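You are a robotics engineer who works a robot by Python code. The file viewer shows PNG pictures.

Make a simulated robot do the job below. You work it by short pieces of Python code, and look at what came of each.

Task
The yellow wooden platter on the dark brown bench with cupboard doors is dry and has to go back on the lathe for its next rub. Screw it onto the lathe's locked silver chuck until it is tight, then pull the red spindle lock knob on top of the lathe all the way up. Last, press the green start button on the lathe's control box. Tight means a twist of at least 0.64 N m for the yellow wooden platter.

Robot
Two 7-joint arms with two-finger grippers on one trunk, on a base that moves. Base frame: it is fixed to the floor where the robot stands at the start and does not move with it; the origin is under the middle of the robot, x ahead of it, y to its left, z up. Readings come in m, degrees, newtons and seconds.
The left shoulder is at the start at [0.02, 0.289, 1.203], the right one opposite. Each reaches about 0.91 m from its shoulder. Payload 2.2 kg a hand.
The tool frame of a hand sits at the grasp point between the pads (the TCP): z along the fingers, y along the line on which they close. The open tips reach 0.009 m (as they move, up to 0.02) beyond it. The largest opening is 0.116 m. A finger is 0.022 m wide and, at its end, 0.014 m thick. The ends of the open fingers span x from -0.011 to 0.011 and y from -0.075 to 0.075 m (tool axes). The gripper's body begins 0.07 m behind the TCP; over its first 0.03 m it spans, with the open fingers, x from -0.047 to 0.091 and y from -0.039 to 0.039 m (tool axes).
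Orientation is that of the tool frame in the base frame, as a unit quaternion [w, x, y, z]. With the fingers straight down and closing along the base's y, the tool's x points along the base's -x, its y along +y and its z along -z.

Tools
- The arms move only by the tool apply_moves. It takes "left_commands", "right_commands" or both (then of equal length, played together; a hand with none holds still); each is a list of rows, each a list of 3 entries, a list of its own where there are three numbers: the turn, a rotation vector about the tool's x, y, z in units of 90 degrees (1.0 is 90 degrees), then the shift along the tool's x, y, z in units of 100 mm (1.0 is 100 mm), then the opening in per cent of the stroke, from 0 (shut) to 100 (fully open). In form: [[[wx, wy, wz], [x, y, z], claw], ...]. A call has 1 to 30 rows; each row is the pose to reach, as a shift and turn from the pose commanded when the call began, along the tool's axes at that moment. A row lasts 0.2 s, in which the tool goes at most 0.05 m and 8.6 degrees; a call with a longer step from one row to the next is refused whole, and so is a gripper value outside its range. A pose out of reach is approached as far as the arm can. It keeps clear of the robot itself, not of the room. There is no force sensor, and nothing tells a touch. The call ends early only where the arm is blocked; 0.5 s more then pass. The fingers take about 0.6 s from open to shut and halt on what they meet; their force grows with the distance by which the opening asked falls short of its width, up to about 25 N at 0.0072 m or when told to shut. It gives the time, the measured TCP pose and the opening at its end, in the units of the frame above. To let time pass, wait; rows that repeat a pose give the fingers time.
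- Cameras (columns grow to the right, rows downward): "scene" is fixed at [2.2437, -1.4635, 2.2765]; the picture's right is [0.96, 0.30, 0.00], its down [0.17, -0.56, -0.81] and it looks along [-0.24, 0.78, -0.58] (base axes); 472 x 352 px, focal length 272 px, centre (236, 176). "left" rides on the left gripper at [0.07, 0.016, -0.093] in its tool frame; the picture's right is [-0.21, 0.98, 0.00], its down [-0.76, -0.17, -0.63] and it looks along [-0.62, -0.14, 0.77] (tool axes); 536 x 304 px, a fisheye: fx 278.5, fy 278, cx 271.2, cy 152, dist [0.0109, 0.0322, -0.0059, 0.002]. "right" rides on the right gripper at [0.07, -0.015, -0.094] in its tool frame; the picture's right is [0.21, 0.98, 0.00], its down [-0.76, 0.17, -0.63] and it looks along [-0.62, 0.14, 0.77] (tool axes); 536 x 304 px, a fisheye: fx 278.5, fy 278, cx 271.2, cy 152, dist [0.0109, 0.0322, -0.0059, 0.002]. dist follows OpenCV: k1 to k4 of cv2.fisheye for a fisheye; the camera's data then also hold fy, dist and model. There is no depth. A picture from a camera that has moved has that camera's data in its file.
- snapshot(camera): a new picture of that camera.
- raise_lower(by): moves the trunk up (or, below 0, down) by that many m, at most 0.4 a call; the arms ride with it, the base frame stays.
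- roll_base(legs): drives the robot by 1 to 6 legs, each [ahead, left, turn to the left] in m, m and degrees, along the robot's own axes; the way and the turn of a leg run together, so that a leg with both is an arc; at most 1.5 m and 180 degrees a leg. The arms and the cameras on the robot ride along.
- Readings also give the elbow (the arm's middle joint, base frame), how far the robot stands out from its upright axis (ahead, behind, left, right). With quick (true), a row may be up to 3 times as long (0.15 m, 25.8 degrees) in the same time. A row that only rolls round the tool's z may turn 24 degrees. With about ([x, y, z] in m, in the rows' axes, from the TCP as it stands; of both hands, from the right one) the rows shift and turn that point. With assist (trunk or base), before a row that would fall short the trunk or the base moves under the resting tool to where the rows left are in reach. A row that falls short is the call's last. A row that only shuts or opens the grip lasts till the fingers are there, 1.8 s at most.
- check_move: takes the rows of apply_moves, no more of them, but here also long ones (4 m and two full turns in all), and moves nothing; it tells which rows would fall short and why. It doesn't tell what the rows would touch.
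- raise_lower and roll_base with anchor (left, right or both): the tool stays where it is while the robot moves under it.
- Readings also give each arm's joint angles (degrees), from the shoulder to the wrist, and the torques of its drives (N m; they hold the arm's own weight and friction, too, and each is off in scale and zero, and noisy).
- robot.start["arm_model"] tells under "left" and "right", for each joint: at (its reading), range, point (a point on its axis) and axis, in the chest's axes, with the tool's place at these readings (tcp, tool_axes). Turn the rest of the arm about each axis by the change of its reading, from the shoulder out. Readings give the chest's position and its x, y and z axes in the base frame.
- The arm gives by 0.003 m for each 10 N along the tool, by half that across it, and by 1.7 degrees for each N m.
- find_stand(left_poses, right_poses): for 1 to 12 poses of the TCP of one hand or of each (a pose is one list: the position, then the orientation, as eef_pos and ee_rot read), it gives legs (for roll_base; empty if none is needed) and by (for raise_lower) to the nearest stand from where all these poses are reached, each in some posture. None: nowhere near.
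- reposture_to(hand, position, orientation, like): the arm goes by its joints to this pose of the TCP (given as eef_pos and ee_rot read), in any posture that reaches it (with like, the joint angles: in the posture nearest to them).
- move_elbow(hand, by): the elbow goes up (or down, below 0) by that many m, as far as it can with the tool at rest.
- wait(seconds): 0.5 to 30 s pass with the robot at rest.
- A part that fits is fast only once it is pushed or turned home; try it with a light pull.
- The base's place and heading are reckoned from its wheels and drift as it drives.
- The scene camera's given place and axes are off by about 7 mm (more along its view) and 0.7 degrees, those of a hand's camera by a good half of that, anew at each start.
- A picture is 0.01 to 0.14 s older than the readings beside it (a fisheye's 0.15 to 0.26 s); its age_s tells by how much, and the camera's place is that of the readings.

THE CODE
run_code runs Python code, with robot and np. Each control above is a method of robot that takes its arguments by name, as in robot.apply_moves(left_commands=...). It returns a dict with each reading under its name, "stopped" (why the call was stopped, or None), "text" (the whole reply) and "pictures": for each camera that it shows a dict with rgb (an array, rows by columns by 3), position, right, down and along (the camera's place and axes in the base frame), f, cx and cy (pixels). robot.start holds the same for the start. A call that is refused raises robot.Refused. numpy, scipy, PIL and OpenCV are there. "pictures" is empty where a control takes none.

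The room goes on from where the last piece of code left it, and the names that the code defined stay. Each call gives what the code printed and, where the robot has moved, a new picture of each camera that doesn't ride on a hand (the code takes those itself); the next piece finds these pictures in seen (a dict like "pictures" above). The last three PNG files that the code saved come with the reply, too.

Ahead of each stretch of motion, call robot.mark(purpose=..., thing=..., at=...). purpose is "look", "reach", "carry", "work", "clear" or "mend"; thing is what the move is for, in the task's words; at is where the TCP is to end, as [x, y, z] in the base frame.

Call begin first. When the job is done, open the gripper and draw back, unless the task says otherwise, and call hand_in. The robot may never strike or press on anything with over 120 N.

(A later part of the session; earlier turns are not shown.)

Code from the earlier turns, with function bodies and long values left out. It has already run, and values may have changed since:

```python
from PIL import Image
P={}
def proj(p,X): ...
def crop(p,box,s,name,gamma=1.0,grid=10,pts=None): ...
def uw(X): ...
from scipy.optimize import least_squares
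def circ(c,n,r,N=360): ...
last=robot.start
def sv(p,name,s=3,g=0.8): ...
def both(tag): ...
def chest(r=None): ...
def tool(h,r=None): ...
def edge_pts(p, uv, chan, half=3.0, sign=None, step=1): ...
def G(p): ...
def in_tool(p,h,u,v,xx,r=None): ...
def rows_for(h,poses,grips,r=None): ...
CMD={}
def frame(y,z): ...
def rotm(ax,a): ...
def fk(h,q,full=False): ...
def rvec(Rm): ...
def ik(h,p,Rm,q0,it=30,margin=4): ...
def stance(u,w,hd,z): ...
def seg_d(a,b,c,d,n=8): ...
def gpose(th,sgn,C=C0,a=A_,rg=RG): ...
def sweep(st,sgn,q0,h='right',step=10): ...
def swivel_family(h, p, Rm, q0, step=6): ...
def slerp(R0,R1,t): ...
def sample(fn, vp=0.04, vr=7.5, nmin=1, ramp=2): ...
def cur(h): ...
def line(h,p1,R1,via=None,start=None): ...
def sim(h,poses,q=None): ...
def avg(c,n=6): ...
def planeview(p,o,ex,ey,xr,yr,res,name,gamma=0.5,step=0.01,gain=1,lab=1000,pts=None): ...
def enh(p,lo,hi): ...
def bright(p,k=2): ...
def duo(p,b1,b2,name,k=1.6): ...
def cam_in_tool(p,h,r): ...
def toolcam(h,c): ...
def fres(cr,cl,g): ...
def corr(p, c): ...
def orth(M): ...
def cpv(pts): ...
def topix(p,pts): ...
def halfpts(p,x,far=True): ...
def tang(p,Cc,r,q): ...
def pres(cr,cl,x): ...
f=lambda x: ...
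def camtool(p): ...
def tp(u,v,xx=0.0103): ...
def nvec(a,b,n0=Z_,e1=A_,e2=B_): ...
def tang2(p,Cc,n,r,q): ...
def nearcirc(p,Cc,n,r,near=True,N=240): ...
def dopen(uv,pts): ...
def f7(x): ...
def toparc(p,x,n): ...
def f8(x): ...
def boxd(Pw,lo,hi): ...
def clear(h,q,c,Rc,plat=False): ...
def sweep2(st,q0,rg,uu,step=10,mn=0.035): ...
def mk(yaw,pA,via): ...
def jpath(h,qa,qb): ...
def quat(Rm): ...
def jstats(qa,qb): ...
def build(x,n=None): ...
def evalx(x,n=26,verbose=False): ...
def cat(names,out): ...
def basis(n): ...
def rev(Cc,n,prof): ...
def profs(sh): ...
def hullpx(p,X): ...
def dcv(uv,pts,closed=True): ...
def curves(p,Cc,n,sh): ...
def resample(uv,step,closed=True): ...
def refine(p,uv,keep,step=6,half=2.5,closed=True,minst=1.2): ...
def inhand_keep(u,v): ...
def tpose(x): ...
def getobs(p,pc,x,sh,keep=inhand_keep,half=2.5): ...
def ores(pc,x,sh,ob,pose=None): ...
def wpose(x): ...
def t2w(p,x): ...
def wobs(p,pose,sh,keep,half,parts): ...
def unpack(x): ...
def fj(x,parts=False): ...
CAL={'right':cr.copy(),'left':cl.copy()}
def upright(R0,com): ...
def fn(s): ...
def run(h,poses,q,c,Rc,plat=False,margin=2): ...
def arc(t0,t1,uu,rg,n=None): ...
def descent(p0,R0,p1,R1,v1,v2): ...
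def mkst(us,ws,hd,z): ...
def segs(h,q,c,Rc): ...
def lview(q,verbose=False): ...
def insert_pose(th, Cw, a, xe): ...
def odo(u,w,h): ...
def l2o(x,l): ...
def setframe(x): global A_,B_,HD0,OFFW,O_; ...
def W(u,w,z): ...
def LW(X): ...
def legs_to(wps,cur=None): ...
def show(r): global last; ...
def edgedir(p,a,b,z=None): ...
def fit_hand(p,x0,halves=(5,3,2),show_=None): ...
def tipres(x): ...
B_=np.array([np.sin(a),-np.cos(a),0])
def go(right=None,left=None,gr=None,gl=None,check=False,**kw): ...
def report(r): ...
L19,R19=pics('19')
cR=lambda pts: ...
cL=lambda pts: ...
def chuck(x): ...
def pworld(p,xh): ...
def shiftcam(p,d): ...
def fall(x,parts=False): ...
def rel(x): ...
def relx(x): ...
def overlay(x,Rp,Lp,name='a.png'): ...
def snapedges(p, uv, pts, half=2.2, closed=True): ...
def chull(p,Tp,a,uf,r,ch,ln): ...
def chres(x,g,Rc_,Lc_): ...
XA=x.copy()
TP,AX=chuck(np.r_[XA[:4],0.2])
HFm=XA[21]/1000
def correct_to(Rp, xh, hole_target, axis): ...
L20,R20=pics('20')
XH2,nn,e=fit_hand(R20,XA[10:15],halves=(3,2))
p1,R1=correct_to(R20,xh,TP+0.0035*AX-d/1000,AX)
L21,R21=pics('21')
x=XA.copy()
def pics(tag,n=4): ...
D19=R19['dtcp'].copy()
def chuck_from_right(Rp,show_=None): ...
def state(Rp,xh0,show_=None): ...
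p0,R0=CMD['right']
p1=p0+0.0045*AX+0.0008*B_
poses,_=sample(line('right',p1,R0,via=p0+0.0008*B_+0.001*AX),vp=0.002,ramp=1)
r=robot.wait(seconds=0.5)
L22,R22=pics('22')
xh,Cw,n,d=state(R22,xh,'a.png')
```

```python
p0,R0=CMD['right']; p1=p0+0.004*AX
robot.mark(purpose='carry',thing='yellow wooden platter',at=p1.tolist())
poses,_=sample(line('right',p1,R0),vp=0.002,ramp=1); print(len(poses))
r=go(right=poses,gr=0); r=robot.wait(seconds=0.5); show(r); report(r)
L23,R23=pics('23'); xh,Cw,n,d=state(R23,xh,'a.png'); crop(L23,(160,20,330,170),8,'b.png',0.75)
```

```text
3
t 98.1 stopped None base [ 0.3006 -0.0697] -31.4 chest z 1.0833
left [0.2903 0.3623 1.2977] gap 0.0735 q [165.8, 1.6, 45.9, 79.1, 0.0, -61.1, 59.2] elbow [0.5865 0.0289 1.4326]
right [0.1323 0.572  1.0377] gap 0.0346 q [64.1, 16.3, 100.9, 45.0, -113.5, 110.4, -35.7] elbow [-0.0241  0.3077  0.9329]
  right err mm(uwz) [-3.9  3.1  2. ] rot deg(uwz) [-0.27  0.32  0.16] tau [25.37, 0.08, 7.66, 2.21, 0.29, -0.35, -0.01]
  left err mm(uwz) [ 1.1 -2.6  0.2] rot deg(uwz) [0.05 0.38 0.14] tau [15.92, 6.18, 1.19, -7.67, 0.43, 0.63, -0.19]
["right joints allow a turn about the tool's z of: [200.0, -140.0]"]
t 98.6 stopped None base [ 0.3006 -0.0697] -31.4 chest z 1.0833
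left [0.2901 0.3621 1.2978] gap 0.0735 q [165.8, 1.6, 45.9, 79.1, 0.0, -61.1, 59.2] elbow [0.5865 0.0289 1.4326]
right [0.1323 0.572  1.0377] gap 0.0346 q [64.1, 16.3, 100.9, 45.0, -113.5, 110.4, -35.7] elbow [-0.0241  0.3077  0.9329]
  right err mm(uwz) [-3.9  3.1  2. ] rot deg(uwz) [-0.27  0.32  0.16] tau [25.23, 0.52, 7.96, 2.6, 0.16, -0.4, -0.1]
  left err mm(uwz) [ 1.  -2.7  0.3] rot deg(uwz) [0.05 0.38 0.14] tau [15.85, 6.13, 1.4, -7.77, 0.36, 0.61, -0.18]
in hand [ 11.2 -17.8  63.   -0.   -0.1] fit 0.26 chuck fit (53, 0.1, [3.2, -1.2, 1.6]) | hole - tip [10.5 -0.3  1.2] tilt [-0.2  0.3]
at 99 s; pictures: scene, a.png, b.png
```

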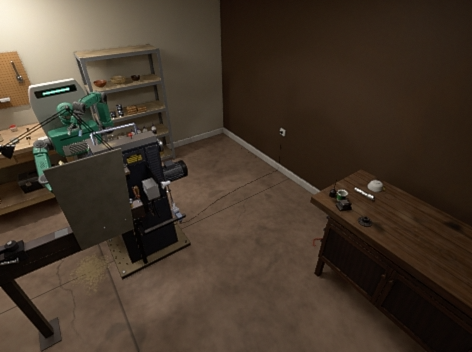

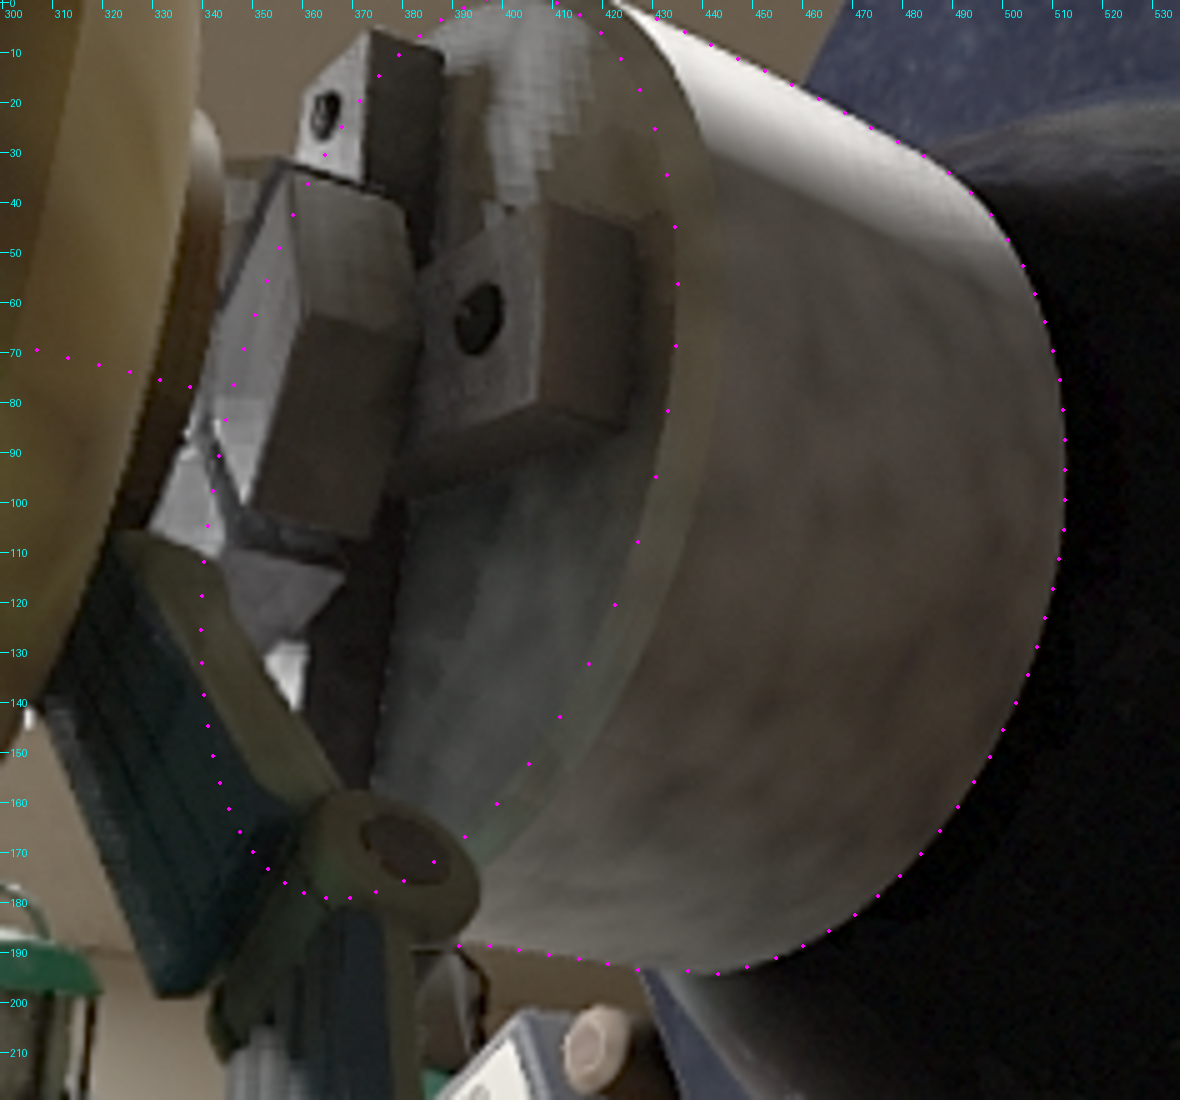

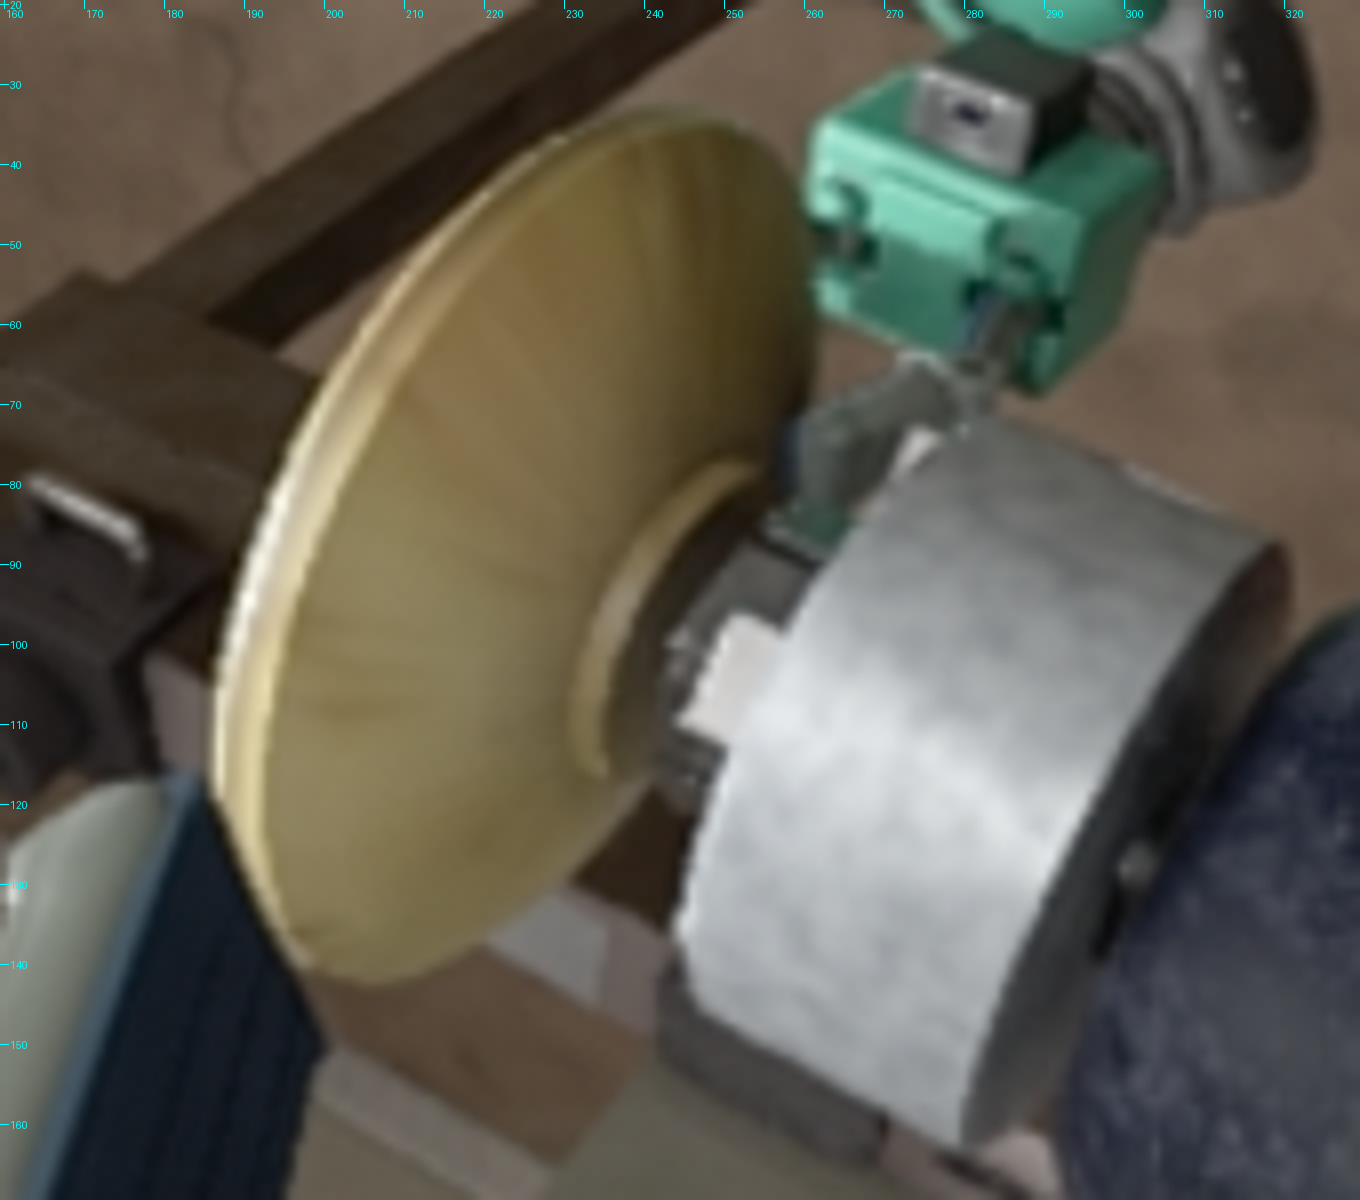

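```python
import inspect
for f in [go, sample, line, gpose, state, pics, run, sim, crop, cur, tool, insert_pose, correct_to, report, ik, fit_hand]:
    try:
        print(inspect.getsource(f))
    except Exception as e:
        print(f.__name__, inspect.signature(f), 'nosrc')
```

```text
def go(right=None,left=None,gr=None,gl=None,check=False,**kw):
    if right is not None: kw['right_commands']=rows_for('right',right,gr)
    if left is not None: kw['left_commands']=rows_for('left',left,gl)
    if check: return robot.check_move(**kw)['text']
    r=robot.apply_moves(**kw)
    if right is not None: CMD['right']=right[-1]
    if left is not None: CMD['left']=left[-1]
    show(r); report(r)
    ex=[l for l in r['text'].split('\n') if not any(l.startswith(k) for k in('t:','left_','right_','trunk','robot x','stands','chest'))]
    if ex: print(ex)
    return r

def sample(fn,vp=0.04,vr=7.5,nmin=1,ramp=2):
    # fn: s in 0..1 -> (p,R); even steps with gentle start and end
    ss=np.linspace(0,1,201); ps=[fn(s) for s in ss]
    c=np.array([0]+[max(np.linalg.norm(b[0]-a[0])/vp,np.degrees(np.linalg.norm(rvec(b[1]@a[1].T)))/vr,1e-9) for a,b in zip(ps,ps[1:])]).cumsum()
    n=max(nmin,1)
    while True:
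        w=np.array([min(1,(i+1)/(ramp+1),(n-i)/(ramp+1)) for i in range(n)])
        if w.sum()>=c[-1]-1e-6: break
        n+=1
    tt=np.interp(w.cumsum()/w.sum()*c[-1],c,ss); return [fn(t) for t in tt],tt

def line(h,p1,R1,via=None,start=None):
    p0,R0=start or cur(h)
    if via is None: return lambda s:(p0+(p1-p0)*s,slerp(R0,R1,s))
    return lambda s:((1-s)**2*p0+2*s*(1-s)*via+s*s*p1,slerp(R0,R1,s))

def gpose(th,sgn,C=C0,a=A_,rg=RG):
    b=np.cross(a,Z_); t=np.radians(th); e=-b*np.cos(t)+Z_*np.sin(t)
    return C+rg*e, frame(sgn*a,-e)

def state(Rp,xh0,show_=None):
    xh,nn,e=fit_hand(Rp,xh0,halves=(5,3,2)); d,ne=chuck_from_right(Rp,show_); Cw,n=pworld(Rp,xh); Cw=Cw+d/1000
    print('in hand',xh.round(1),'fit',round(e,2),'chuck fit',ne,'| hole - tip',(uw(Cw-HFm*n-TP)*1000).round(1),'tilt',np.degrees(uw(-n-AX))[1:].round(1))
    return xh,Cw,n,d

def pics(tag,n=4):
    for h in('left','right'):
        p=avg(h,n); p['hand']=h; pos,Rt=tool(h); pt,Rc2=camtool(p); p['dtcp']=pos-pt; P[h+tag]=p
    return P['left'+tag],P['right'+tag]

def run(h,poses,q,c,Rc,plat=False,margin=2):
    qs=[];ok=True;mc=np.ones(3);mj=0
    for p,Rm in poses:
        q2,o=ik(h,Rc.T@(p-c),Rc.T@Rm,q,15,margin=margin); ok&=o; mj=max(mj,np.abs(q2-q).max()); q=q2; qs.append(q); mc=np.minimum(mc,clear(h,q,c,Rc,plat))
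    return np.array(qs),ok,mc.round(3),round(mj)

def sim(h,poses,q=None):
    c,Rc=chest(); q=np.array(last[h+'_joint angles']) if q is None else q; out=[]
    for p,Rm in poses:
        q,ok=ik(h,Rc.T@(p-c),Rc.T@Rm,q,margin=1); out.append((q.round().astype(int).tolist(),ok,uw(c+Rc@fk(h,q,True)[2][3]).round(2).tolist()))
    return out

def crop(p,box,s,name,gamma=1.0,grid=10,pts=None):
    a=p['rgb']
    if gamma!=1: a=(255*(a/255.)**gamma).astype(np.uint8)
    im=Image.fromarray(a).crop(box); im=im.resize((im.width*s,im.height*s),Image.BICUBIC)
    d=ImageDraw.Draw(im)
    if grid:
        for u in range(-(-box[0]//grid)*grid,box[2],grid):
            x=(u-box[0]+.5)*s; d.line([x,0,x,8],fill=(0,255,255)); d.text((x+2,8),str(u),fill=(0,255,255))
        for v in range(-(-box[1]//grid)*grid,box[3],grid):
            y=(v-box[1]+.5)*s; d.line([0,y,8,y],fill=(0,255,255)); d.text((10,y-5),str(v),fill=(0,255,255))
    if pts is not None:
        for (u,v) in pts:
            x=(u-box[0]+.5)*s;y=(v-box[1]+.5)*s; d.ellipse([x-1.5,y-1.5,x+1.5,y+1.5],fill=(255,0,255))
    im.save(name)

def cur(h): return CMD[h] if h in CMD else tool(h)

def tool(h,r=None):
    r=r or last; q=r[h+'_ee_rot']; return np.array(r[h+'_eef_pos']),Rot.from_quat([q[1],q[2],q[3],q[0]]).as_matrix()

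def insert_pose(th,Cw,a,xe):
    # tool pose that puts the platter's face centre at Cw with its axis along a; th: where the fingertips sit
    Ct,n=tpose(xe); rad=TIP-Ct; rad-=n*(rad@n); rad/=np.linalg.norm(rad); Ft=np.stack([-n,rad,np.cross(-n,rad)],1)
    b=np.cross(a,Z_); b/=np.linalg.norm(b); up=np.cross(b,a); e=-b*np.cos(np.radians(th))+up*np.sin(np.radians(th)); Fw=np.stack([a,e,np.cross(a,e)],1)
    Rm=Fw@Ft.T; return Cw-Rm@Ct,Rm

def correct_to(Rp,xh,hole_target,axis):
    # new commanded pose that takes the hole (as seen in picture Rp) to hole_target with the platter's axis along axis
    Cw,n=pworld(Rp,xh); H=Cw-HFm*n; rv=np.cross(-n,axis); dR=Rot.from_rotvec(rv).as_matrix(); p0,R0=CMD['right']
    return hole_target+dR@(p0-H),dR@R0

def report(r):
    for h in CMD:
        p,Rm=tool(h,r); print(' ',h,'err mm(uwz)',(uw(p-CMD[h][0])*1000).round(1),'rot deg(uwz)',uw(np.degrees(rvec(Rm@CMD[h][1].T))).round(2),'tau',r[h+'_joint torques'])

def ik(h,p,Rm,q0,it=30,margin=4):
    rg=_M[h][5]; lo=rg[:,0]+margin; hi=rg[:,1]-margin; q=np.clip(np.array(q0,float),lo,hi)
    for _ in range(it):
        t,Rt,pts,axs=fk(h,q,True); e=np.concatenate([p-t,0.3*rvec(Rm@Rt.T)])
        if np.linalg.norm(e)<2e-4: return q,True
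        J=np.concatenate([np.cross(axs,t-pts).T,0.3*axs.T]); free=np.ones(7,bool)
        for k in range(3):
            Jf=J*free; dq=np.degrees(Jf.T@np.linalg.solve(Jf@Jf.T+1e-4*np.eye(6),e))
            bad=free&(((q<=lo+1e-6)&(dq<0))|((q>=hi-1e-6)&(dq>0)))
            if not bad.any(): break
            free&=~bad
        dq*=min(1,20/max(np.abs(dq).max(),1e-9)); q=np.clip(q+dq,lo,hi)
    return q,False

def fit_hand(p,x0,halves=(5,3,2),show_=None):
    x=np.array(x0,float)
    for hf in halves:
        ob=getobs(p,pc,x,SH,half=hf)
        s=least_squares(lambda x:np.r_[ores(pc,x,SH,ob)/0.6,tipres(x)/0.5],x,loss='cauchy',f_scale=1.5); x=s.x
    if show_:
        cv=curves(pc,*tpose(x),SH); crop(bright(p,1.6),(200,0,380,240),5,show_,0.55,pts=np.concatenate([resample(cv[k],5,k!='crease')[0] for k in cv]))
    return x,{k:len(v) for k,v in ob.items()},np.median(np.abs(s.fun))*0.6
at 99 s; pictures: none, as the robot has not moved
```

```python
L,R=pics('s0')
xh,Cw,n,d=state(R,xh)
Image.fromarray(L['rgb']).resize((1072,608),Image.BICUBIC).save('a.png')
Image.fromarray(R['rgb']).resize((1072,608),Image.BICUBIC).save('b.png')
crop(L,(160,20,330,170),6,'c.png',0.7)
print(LW(CMD['right'][0]),LW(tool('right')[0]),TP if np.abs(TP).max()<2 else None, LW(TP), uw(AX))
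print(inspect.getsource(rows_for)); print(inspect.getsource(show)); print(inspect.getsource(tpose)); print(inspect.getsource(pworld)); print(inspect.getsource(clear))
```

```text
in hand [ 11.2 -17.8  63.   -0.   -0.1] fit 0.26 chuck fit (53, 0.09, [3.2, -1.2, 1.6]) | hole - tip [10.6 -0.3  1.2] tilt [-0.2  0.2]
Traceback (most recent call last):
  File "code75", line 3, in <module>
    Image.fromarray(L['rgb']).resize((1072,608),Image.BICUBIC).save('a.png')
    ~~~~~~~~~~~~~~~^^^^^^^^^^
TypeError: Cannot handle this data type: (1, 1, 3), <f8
at 99 s; pictures: none, as the robot has not moved
```

```python
u8=lambda a: np.clip(a,0,255).astype(np.uint8)
Image.fromarray(u8(L['rgb'])).resize((1072,608),Image.BICUBIC).save('a.png')
Image.fromarray(u8(R['rgb'])).resize((1072,608),Image.BICUBIC).save('b.png')
crop(L,(160,20,330,170),6,'c.png',0.7)
print(LW(CMD['right'][0]),LW(tool('right')[0]), LW(TP), uw(AX))
```

```text
[0.1362 0.569  1.0357] [0.1323 0.572  1.0377] [0.1488 0.577  1.1024] [ 1.0e+00 -4.0e-04  3.5e-03]
at 99 s; pictures: a.png, b.png, c.png
```

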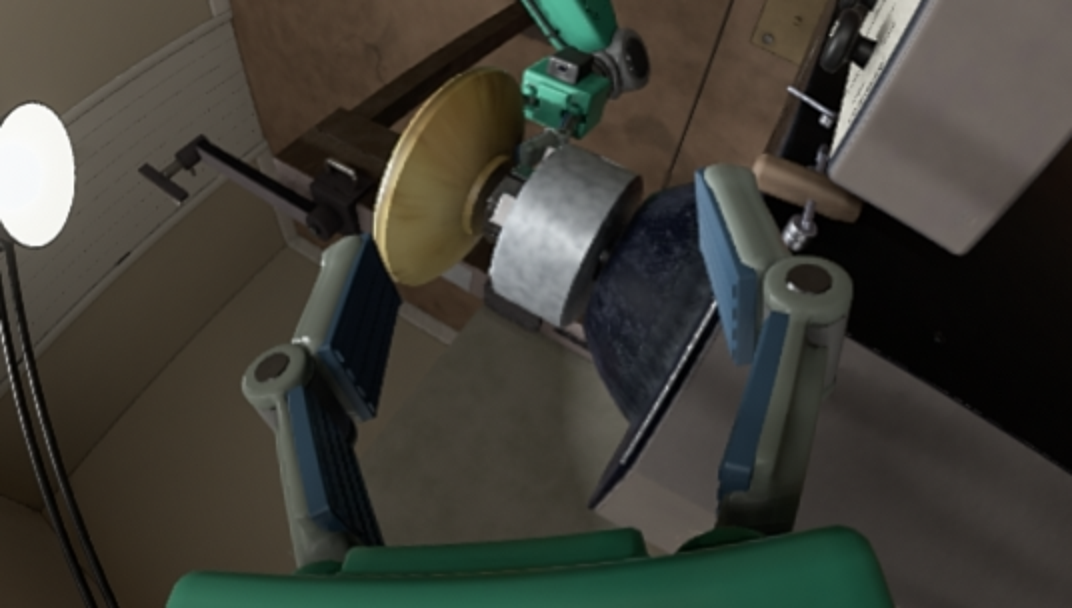

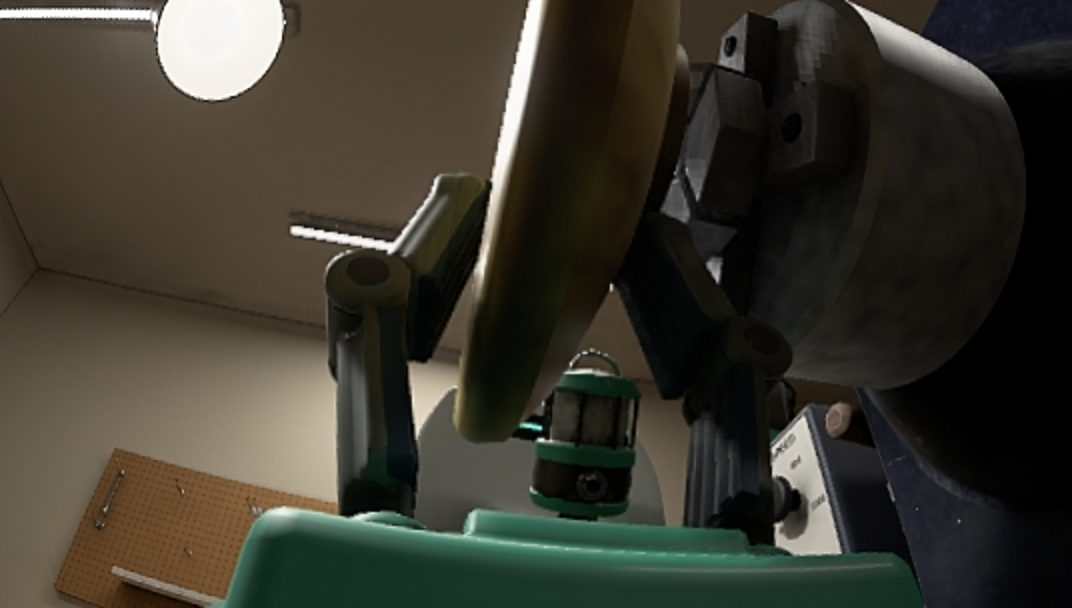

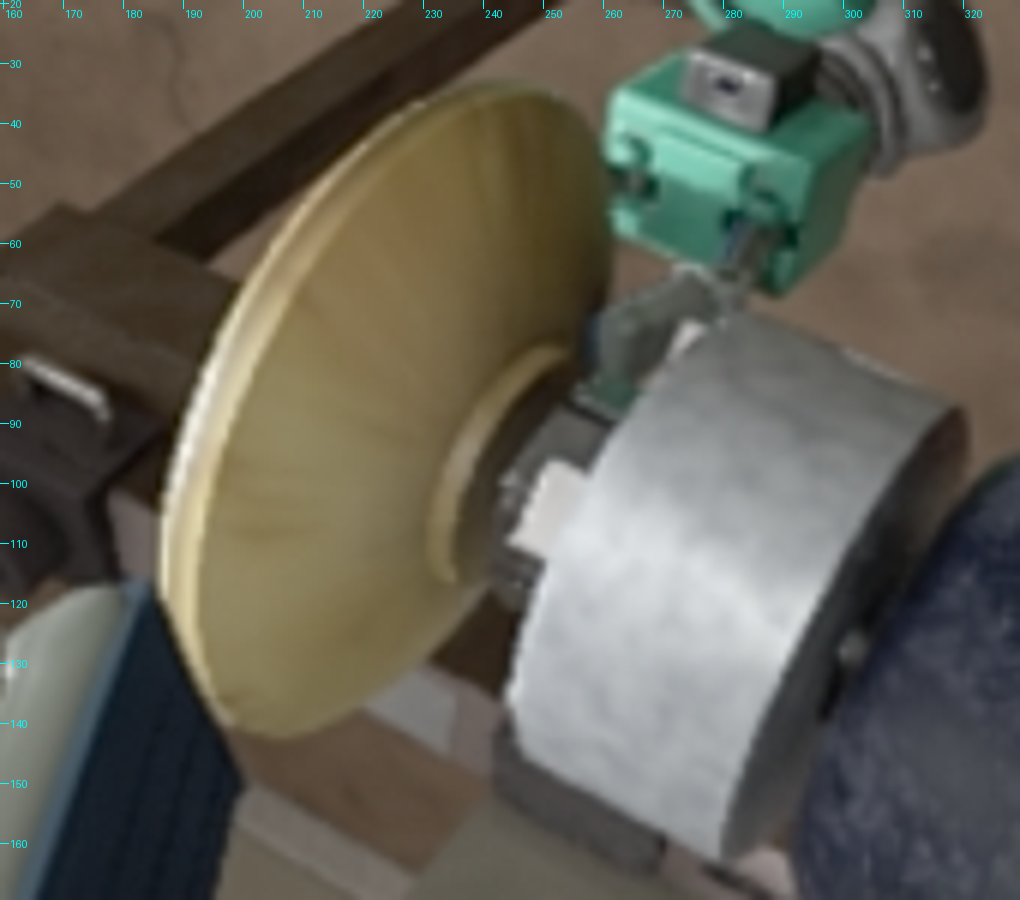

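```python
p0,R0=CMD['right']
p1=p0+0.003*AX
robot.mark(purpose="carry",thing="yellow wooden platter",at=p1.tolist())
r=go(right=[(p0+(p1-p0)*s,R0) for s in (0.33,0.67,1.0)],gr=0)
r=robot.wait(seconds=0.5); show(r); report(r)
L,R=pics('s1')
xh,Cw,n,d=state(R,xh)
crop(L,(160,20,330,170),6,'c.png',0.7)
```

```text
t 99.4 stopped None base [ 0.3005 -0.0697] -31.4 chest z 1.0833
left [0.2887 0.3627 1.2978] gap 0.0735 q [165.8, 1.6, 45.9, 79.1, 0.0, -61.1, 59.2] elbow [0.5865 0.0289 1.4326]
right [0.1364 0.5715 1.0365] gap 0.0336 q [64.1, 15.8, 100.8, 44.5, -113.4, 110.3, -35.8] elbow [-0.0228  0.3096  0.9333]
  right err mm(uwz) [-2.8  2.5  0.8] rot deg(uwz) [-0.2   0.18  0.05] tau [25.93, -1.12, 6.53, 3.97, -0.56, -0.37, -0.01]
  left err mm(uwz) [-0.4 -2.2  0.3] rot deg(uwz) [-0.03  0.31  0.03] tau [16.72, 6.65, 1.27, -7.49, 0.44, 0.69, -0.12]
["right joints allow a turn about the tool's z of: [210.0, -140.0]"]
t 99.9 stopped None base [ 0.3005 -0.0697] -31.4 chest z 1.0838
left [0.2884 0.3623 1.2983] gap 0.0735 q [165.9, 1.6, 45.9, 79.1, 0.0, -61.1, 59.3] elbow [0.5897 0.0279 1.4326]
right [0.1364 0.5715 1.0364] gap 0.0342 q [64.1, 15.8, 100.7, 44.5, -113.4, 110.3, -35.8] elbow [-0.0204  0.3067  0.9325]
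  right err mm(uwz) [-2.8  2.5  0.7] rot deg(uwz) [-0.2   0.18  0.05] tau [25.66, -1.18, 6.04, 3.71, -0.67, -0.53, -0.07]
  left err mm(uwz) [-0.7 -2.6  0.8] rot deg(uwz) [0.05 0.38 0.14] tau [16.3, 6.47, 1.42, -7.38, 0.38, 0.64, -0.16]
in hand [  9.8 -18.8  63.7  -1.8  -0.1] fit 0.29 chuck fit (52, 0.1, [1.3, 0.4, 2.1]) | hole - tip [11.7 -0.7  2.4] tilt [-0.2  2.1]
at 100 s; pictures: scene, c.png
```

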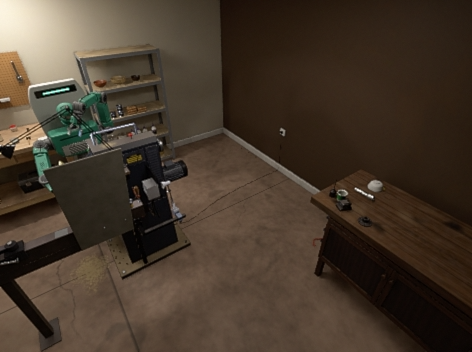

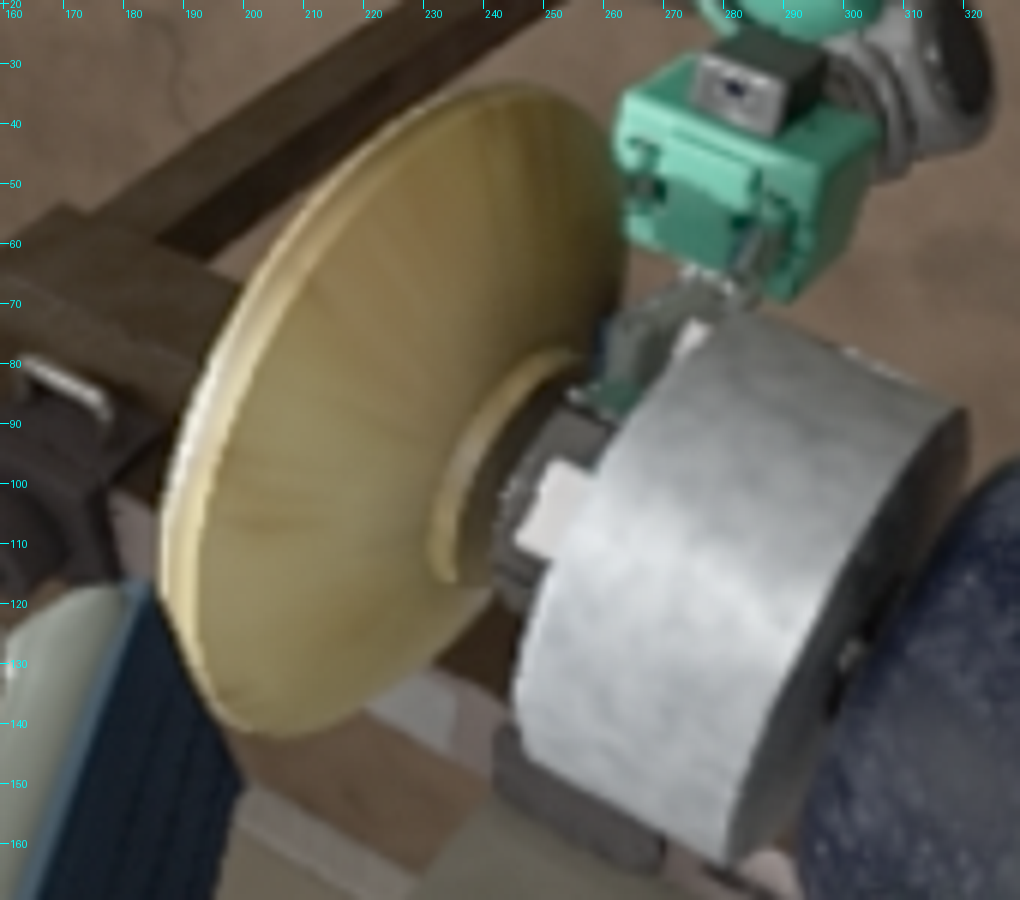

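```python
p0,R0=CMD['right']
Ct,nt=tpose(xh); Cc=p0+R0@Ct; nn=R0@nt; Hc=Cc-HFm*nn
print('cmd hole',(uw(Hc-TP)*1000).round(1))
xh0=np.array([11.2,-17.8,63.0,0,-0.1]); Ct0,nt0=tpose(xh0); Hc0=p0+R0@Ct0-HFm*(R0@nt0); print('cmd hole, untilted',(uw(Hc0-TP)*1000).round(1), np.degrees(uw(-R0@nt0-AX)))
def turn(start,C,deg,feed):
    p0,R0=start
    def fn(s):
        Q=rotm(AX,np.radians(deg*s)); return C+Q@(p0-C)+AX*feed*s,Q@R0
    return fn
def theta(Rm):
    e=uw(-Rm[:,2]); return np.degrees(np.arctan2(e[2],-e[1]))
print('theta now',theta(R0))
c,Rc=chest(); q0=np.array(last['right_joint angles'])
def armsegs(h,q):
    t,Rt,pts,_=fk(h,q,True); Wp=pts@Rc.T+c; t=Rc@t+c; Rt=Rc@Rt
    return [(Wp[1],Wp[3],0.055),(Wp[3],Wp[5],0.055),(Wp[5],t-0.07*Rt[:,2],0.05),(t-0.09*Rt[:,2],t-0.09*Rt[:,2]+0.07*Rt[:,0],0.035),(t-0.07*Rt[:,2]+0.05*Rt[:,1],t+0.05*Rt[:,1],0.015),(t-0.07*Rt[:,2]-0.05*Rt[:,1],t-0.05*Rt[:,1],0.015)]
def armd(qr,ql): return min(seg_d(a,b,cc,d)-r-r2 for a,b,r in armsegs('right',qr) for cc,d,r2 in armsegs('left',ql))
poses,tt=sample(turn((p0,R0),Hc0,175,0.001),0.02,7.0)
qs,ok,mc,mj=run('right',poses,q0,c,Rc)
print(len(poses),ok,mc,mj)
ql=np.array(last['left_joint angles'])
for (p,Rm),q in zip(poses,qs): print(round(theta(Rm)),LW(p),q.round(),np.round(clear('right',q,c,Rc),3),round(armd(q,ql),3))
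print(go(right=poses,gr=0,check=True))
```

```text
cmd hole [15.6 -4.4 -0.9]
cmd hole, untilted [16.6 -2.8 -2.9] [ 0.          0.08021409 -0.02864789]
theta now -95.41126870105975
27 True [0.093 0.024 0.175] 11
-93 [0.1392 0.5664 1.0359] [  63.   18.  100.   49. -113.  108.  -38.] [0.369 0.048 0.261] 0.324
-88 [0.1393 0.5612 1.0368] [  62.   21.  100.   58. -111.  103.  -43.] [0.368 0.047 0.27 ] 0.321
-81 [0.1393 0.5537 1.0388] [  60.   26.  101.   69. -108.   97.  -48.] [0.365 0.045 0.28 ] 0.315
-74 [0.1393 0.5465 1.0418] [  58.   30.  101.   79. -103.   91.  -53.] [0.361 0.042 0.287] 0.308
-67 [0.1393 0.5396 1.0456] [ 57.  33. 102.  88. -98.  86. -59.] [0.356 0.037 0.292] 0.302
-60 [0.1394 0.5333 1.0502] [ 56.  36. 103.  96. -92.  82. -65.] [0.35  0.032 0.288] 0.295
-53 [0.1394 0.5276 1.0556] [ 55.  38. 105. 103. -84.  78. -71.] [0.342 0.029 0.278] 0.288
-46 [0.1394 0.5226 1.0616] [ 54.  40. 107. 110. -76.  76. -77.] [0.334 0.029 0.262] 0.28
-39 [0.1394 0.5184 1.0682] [ 54.  41. 108. 116. -66.  75. -84.] [0.326 0.03  0.244] 0.27
-32 [0.1394 0.515  1.0752] [ 55.  42. 111. 121. -56.  75. -91.] [0.316 0.033 0.224] 0.255
-25 [0.1394 0.5125 1.0826] [ 56.  42. 113. 125. -45.  77. -98.] [0.306 0.038 0.205] 0.24
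-18 [0.1394 0.5109 1.0902] [  58.   42.  115.  128.  -34.   80. -104.] [0.295 0.041 0.189] 0.225
-11 [0.1395 0.5103 1.098 ] [  60.   41.  118.  130.  -23.   84. -108.] [0.284 0.044 0.179] 0.209
-4 [0.1395 0.5106 1.1058] [  63.   40.  121.  131.  -12.   88. -112.] [0.273 0.044 0.175] 0.191
3 [0.1395 0.5118 1.1135] [  66.   39.  124.  130.   -1.   92. -115.] [0.262 0.043 0.177] 0.169
10 [0.1395 0.514  1.121 ] [  69.   37.  127.  129.    9.   97. -118.] [0.25  0.041 0.187] 0.143
17 [0.1395 0.5171 1.1282] [  72.   35.  130.  126.   18.  101. -120.] [0.239 0.037 0.201] 0.116
24 [0.1395 0.521  1.135 ] [  75.   33.  132.  122.   25.  105. -123.] [0.227 0.033 0.218] 0.09
31 [0.1396 0.5257 1.1412] [  77.   31.  134.  117.   32.  108. -124.] [0.207 0.028 0.236] 0.068
38 [0.1396 0.5312 1.1468] [  80.   29.  136.  111.   38.  112. -126.] [0.187 0.025 0.252] 0.052
45 [0.1396 0.5373 1.1517] [  84.   28.  134.  104.   46.  113. -126.] [0.166 0.024 0.267] 0.044
52 [0.1396 0.5439 1.1558] [  90.   28.  130.   97.   54.  113. -126.] [0.145 0.026 0.279] 0.047
59 [0.1397 0.551  1.1591] [  94.   27.  126.   89.   62.  113. -127.] [0.126 0.03  0.285] 0.06
66 [0.1397 0.5585 1.1615] [  99.   26.  122.   81.   69.  113. -128.] [0.111 0.034 0.282] 0.079
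73 [0.1397 0.5661 1.1629] [ 103.   24.  117.   71.   76.  113. -131.] [0.1   0.037 0.278] 0.104
77 [0.1398 0.5713 1.1634] [ 106.   22.  112.   64.   81.  113. -134.] [0.095 0.039 0.273] 0.115
80 [0.1398 0.5739 1.1634] [ 107.   21.  110.   60.   83.  113. -136.] [0.093 0.039 0.27 ] 0.121
every row is in reach
at 100 s; pictures: scene
```

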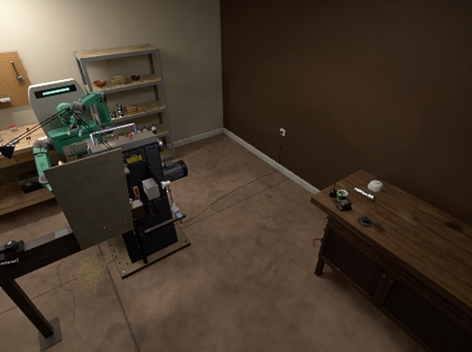

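```python
poses,tt=sample(turn((p0,R0),Hc0,90,0.0005),0.02,6.5)
robot.mark(purpose="work",thing="yellow wooden platter",at=poses[-1][0].tolist())
r=go(right=poses,gr=0)
r=robot.wait(seconds=0.5); show(r); report(r)
L,R=pics('s2')
Image.fromarray(u8(R['rgb'])).resize((1072,608),Image.BICUBIC).save('b.png')
crop(L,(160,20,330,170),6,'c.png',0.7)
xh2,nn_,e=fit_hand(R,xh,show_='a.png'); print(xh2.round(1),nn_,e)
Cw,n=pworld(R,xh2); print((uw(Cw-HFm*n-TP)*1000).round(1),np.degrees(uw(-n-AX)).round(1))
```

```text
t 103.4 stopped None base [ 0.3006 -0.0697] -31.4 chest z 1.086
left [0.2887 0.3624 1.2981] gap 0.0735 q [165.7, 1.8, 45.8, 79.6, -0.1, -60.7, 59.1] elbow [0.5886 0.0291 1.4358]
right [0.1366 0.5128 1.1087] gap 0.0336 q [63.0, 40.6, 120.6, 131.1, -13.1, 87.4, -111.9] elbow [-0.1686  0.2668  0.9683]
  right err mm(uwz) [-2.8  2.3  4. ] rot deg(uwz) [-0.02  0.04 -0.05] tau [16.96, 0.22, 8.49, 4.54, -1.75, -1.48, 0.02]
  left err mm(uwz) [-0.4 -2.4  0.6] rot deg(uwz) [0.05 0.38 0.14] tau [16.33, 5.56, 1.43, -7.79, 0.4, 0.57, -0.08]
["right joints allow a turn about the tool's z of: [310.0, -170.0]"]
t 103.9 stopped None base [ 0.3005 -0.0697] -31.4 chest z 1.086
left [0.2885 0.3624 1.2982] gap 0.0735 q [165.7, 1.8, 45.8, 79.6, -0.1, -60.7, 59.1] elbow [0.5866 0.0287 1.4353]
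right [0.1366 0.5128 1.1086] gap 0.0336 q [63.0, 40.5, 120.6, 131.1, -13.1, 87.5, -111.9] elbow [-0.1686  0.2668  0.9683]
  right err mm(uwz) [-2.8  2.3  3.9] rot deg(uwz) [-0.17  0.1  -0.2 ] tau [17.52, 0.41, 8.65, 4.17, -1.47, -1.44, -0.07]
  left err mm(uwz) [-0.6 -2.5  0.7] rot deg(uwz) [0.05 0.38 0.14] tau [16.49, 6.43, 1.21, -7.55, 0.4, 0.66, -0.13]
[ 11.2 -18.1  63.9  -1.   -0.1] {'body': 44, 'foot': 20, 'crease': 17} 0.2580770958823617
[12.   2.   0.3] [-0.   1.2  0.1]
at 104 s; pictures: scene, b.png, c.png, a.png
```

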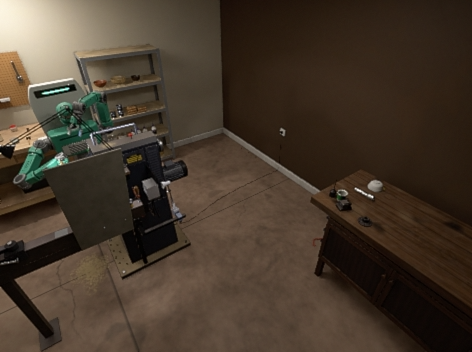

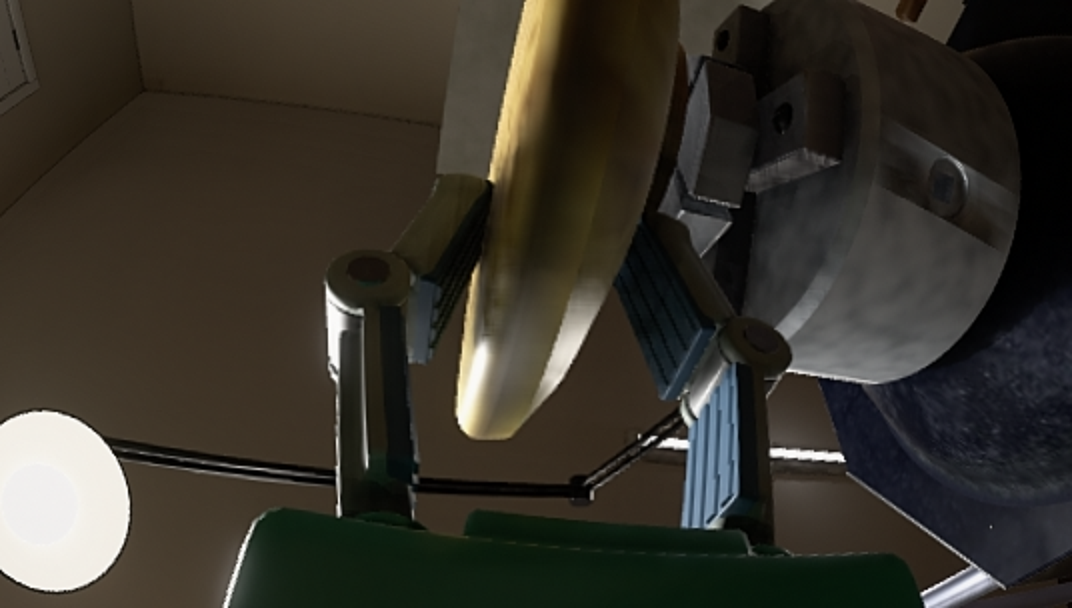

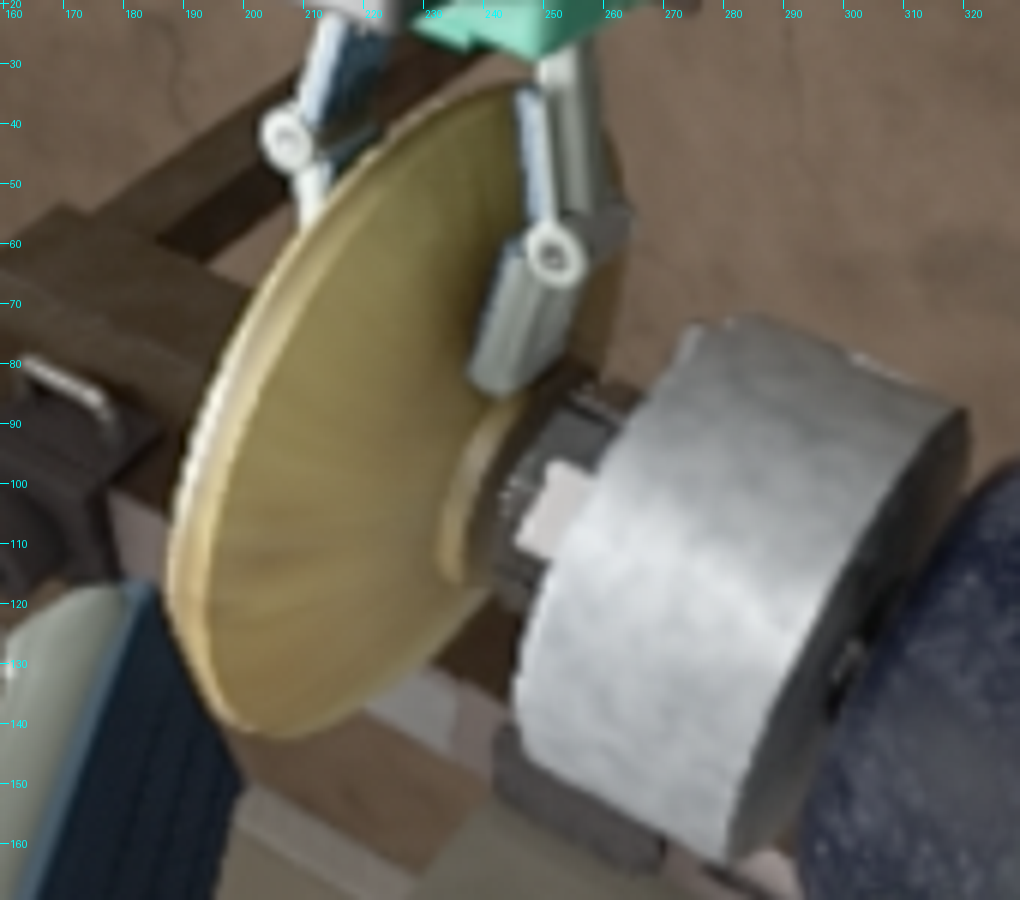

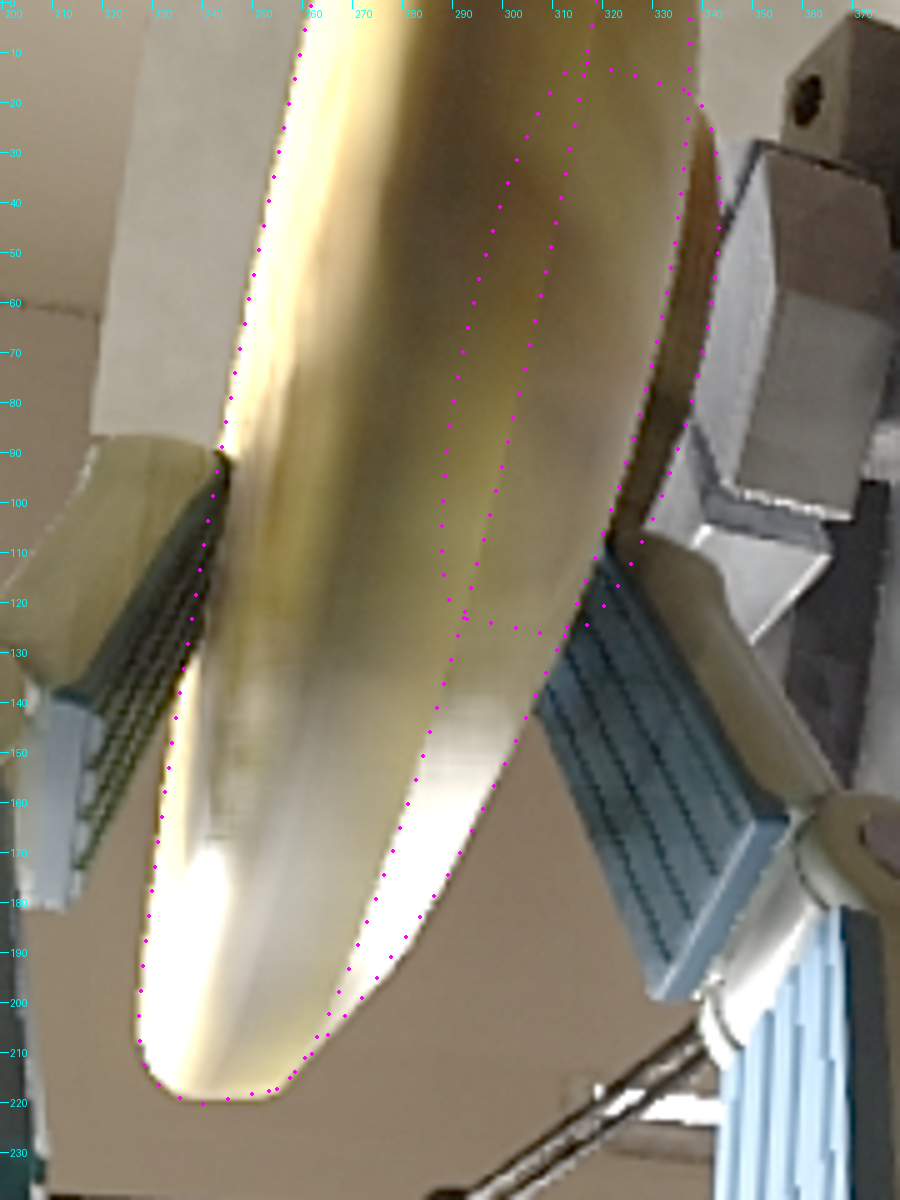

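```python
xh,Cw,n,d=state(R,xh2,'a.png')
p0,R0=CMD['right']
poses,tt=sample(turn((p0,R0),Hc0,85,0.001),0.02,6.5)
c,Rc=chest(); q0=np.array(last['right_joint angles'])
qs,ok,mc,mj=run('right',poses,q0,c,Rc); print(ok,mc,mj,min(armd(q,np.array(last['left_joint angles'])) for q in qs))
robot.mark(purpose="work",thing="yellow wooden platter",at=poses[-1][0].tolist())
r=go(right=poses,gr=0)
r=robot.wait(seconds=0.5); show(r); report(r)
L,R=pics('s3')
Image.fromarray(u8(R['rgb'])).resize((1072,608),Image.BICUBIC).save('b.png')
crop(L,(160,20,330,170),6,'c.png',0.7)
xh,Cw,n,d=state(R,xh,'a.png')
```

```text
in hand [ 11.2 -18.1  63.9  -1.   -0.1] fit 0.27 chuck fit (51, 0.09, [1.1, -1.0, 0.7]) | hole - tip [12.7  1.2  2.2] tilt [1.2 0.1]
True [0.094 0.024 0.175] 9 0.04474447066157127
t 107.5 stopped None base [ 0.3006 -0.0697] -31.4 chest z 1.0854
left [0.2877 0.3619 1.2968] gap 0.0735 q [165.2, 2.4, 46.9, 79.7, -1.6, -60.7, 60.1] elbow [0.5921 0.0321 1.4337]
right [0.1369 0.5742 1.1667] gap 0.0332 q [116.1, 22.8, 91.8, 60.4, 98.1, 104.5, -135.7] elbow [-0.0641  0.2982  1.2397]
  right err mm(uwz) [-3.4  0.3  3.3] rot deg(uwz) [0.15 0.08 0.24] tau [23.36, -3.12, 10.54, -1.12, 0.63, -1.5, 0.06]
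  left err mm(uwz) [-1.5 -3.  -0.7] rot deg(uwz) [0.05 0.38 0.14] tau [16.02, 6.4, 1.33, -7.66, 0.39, 0.63, -0.2]
["right joints allow a turn about the tool's z of: [310.0, -30.0]"]
t 108.0 stopped None base [ 0.3006 -0.0697] -31.4 chest z 1.0853
left [0.2878 0.3619 1.2967] gap 0.0735 q [165.2, 2.5, 46.9, 79.6, -1.6, -60.7, 60.1] elbow [0.5921 0.0321 1.4337]
right [0.1368 0.5743 1.1667] gap 0.0332 q [116.1, 22.8, 91.8, 60.4, 98.1, 104.5, -135.7] elbow [-0.0641  0.2982  1.2397]
  right err mm(uwz) [-3.5  0.3  3.3] rot deg(uwz) [0.15 0.08 0.24] tau [23.09, -3.0, 10.48, -1.03, 0.57, -1.6, 0.05]
  left err mm(uwz) [-1.3 -3.  -0.8] rot deg(uwz) [0.17 0.3  0.21] tau [16.07, 6.24, 1.46, -7.79, 0.43, 0.63, -0.17]
in hand [  8.2 -17.7  66.3  -0.6  -0.2] fit 0.27 chuck fit (51, 0.15, [1.0, -0.7, 2.7]) | hole - tip [13.7  0.9  0.2] tilt [-0.3 -0.5]
at 108 s; pictures: scene, b.png, c.png, a.png
```

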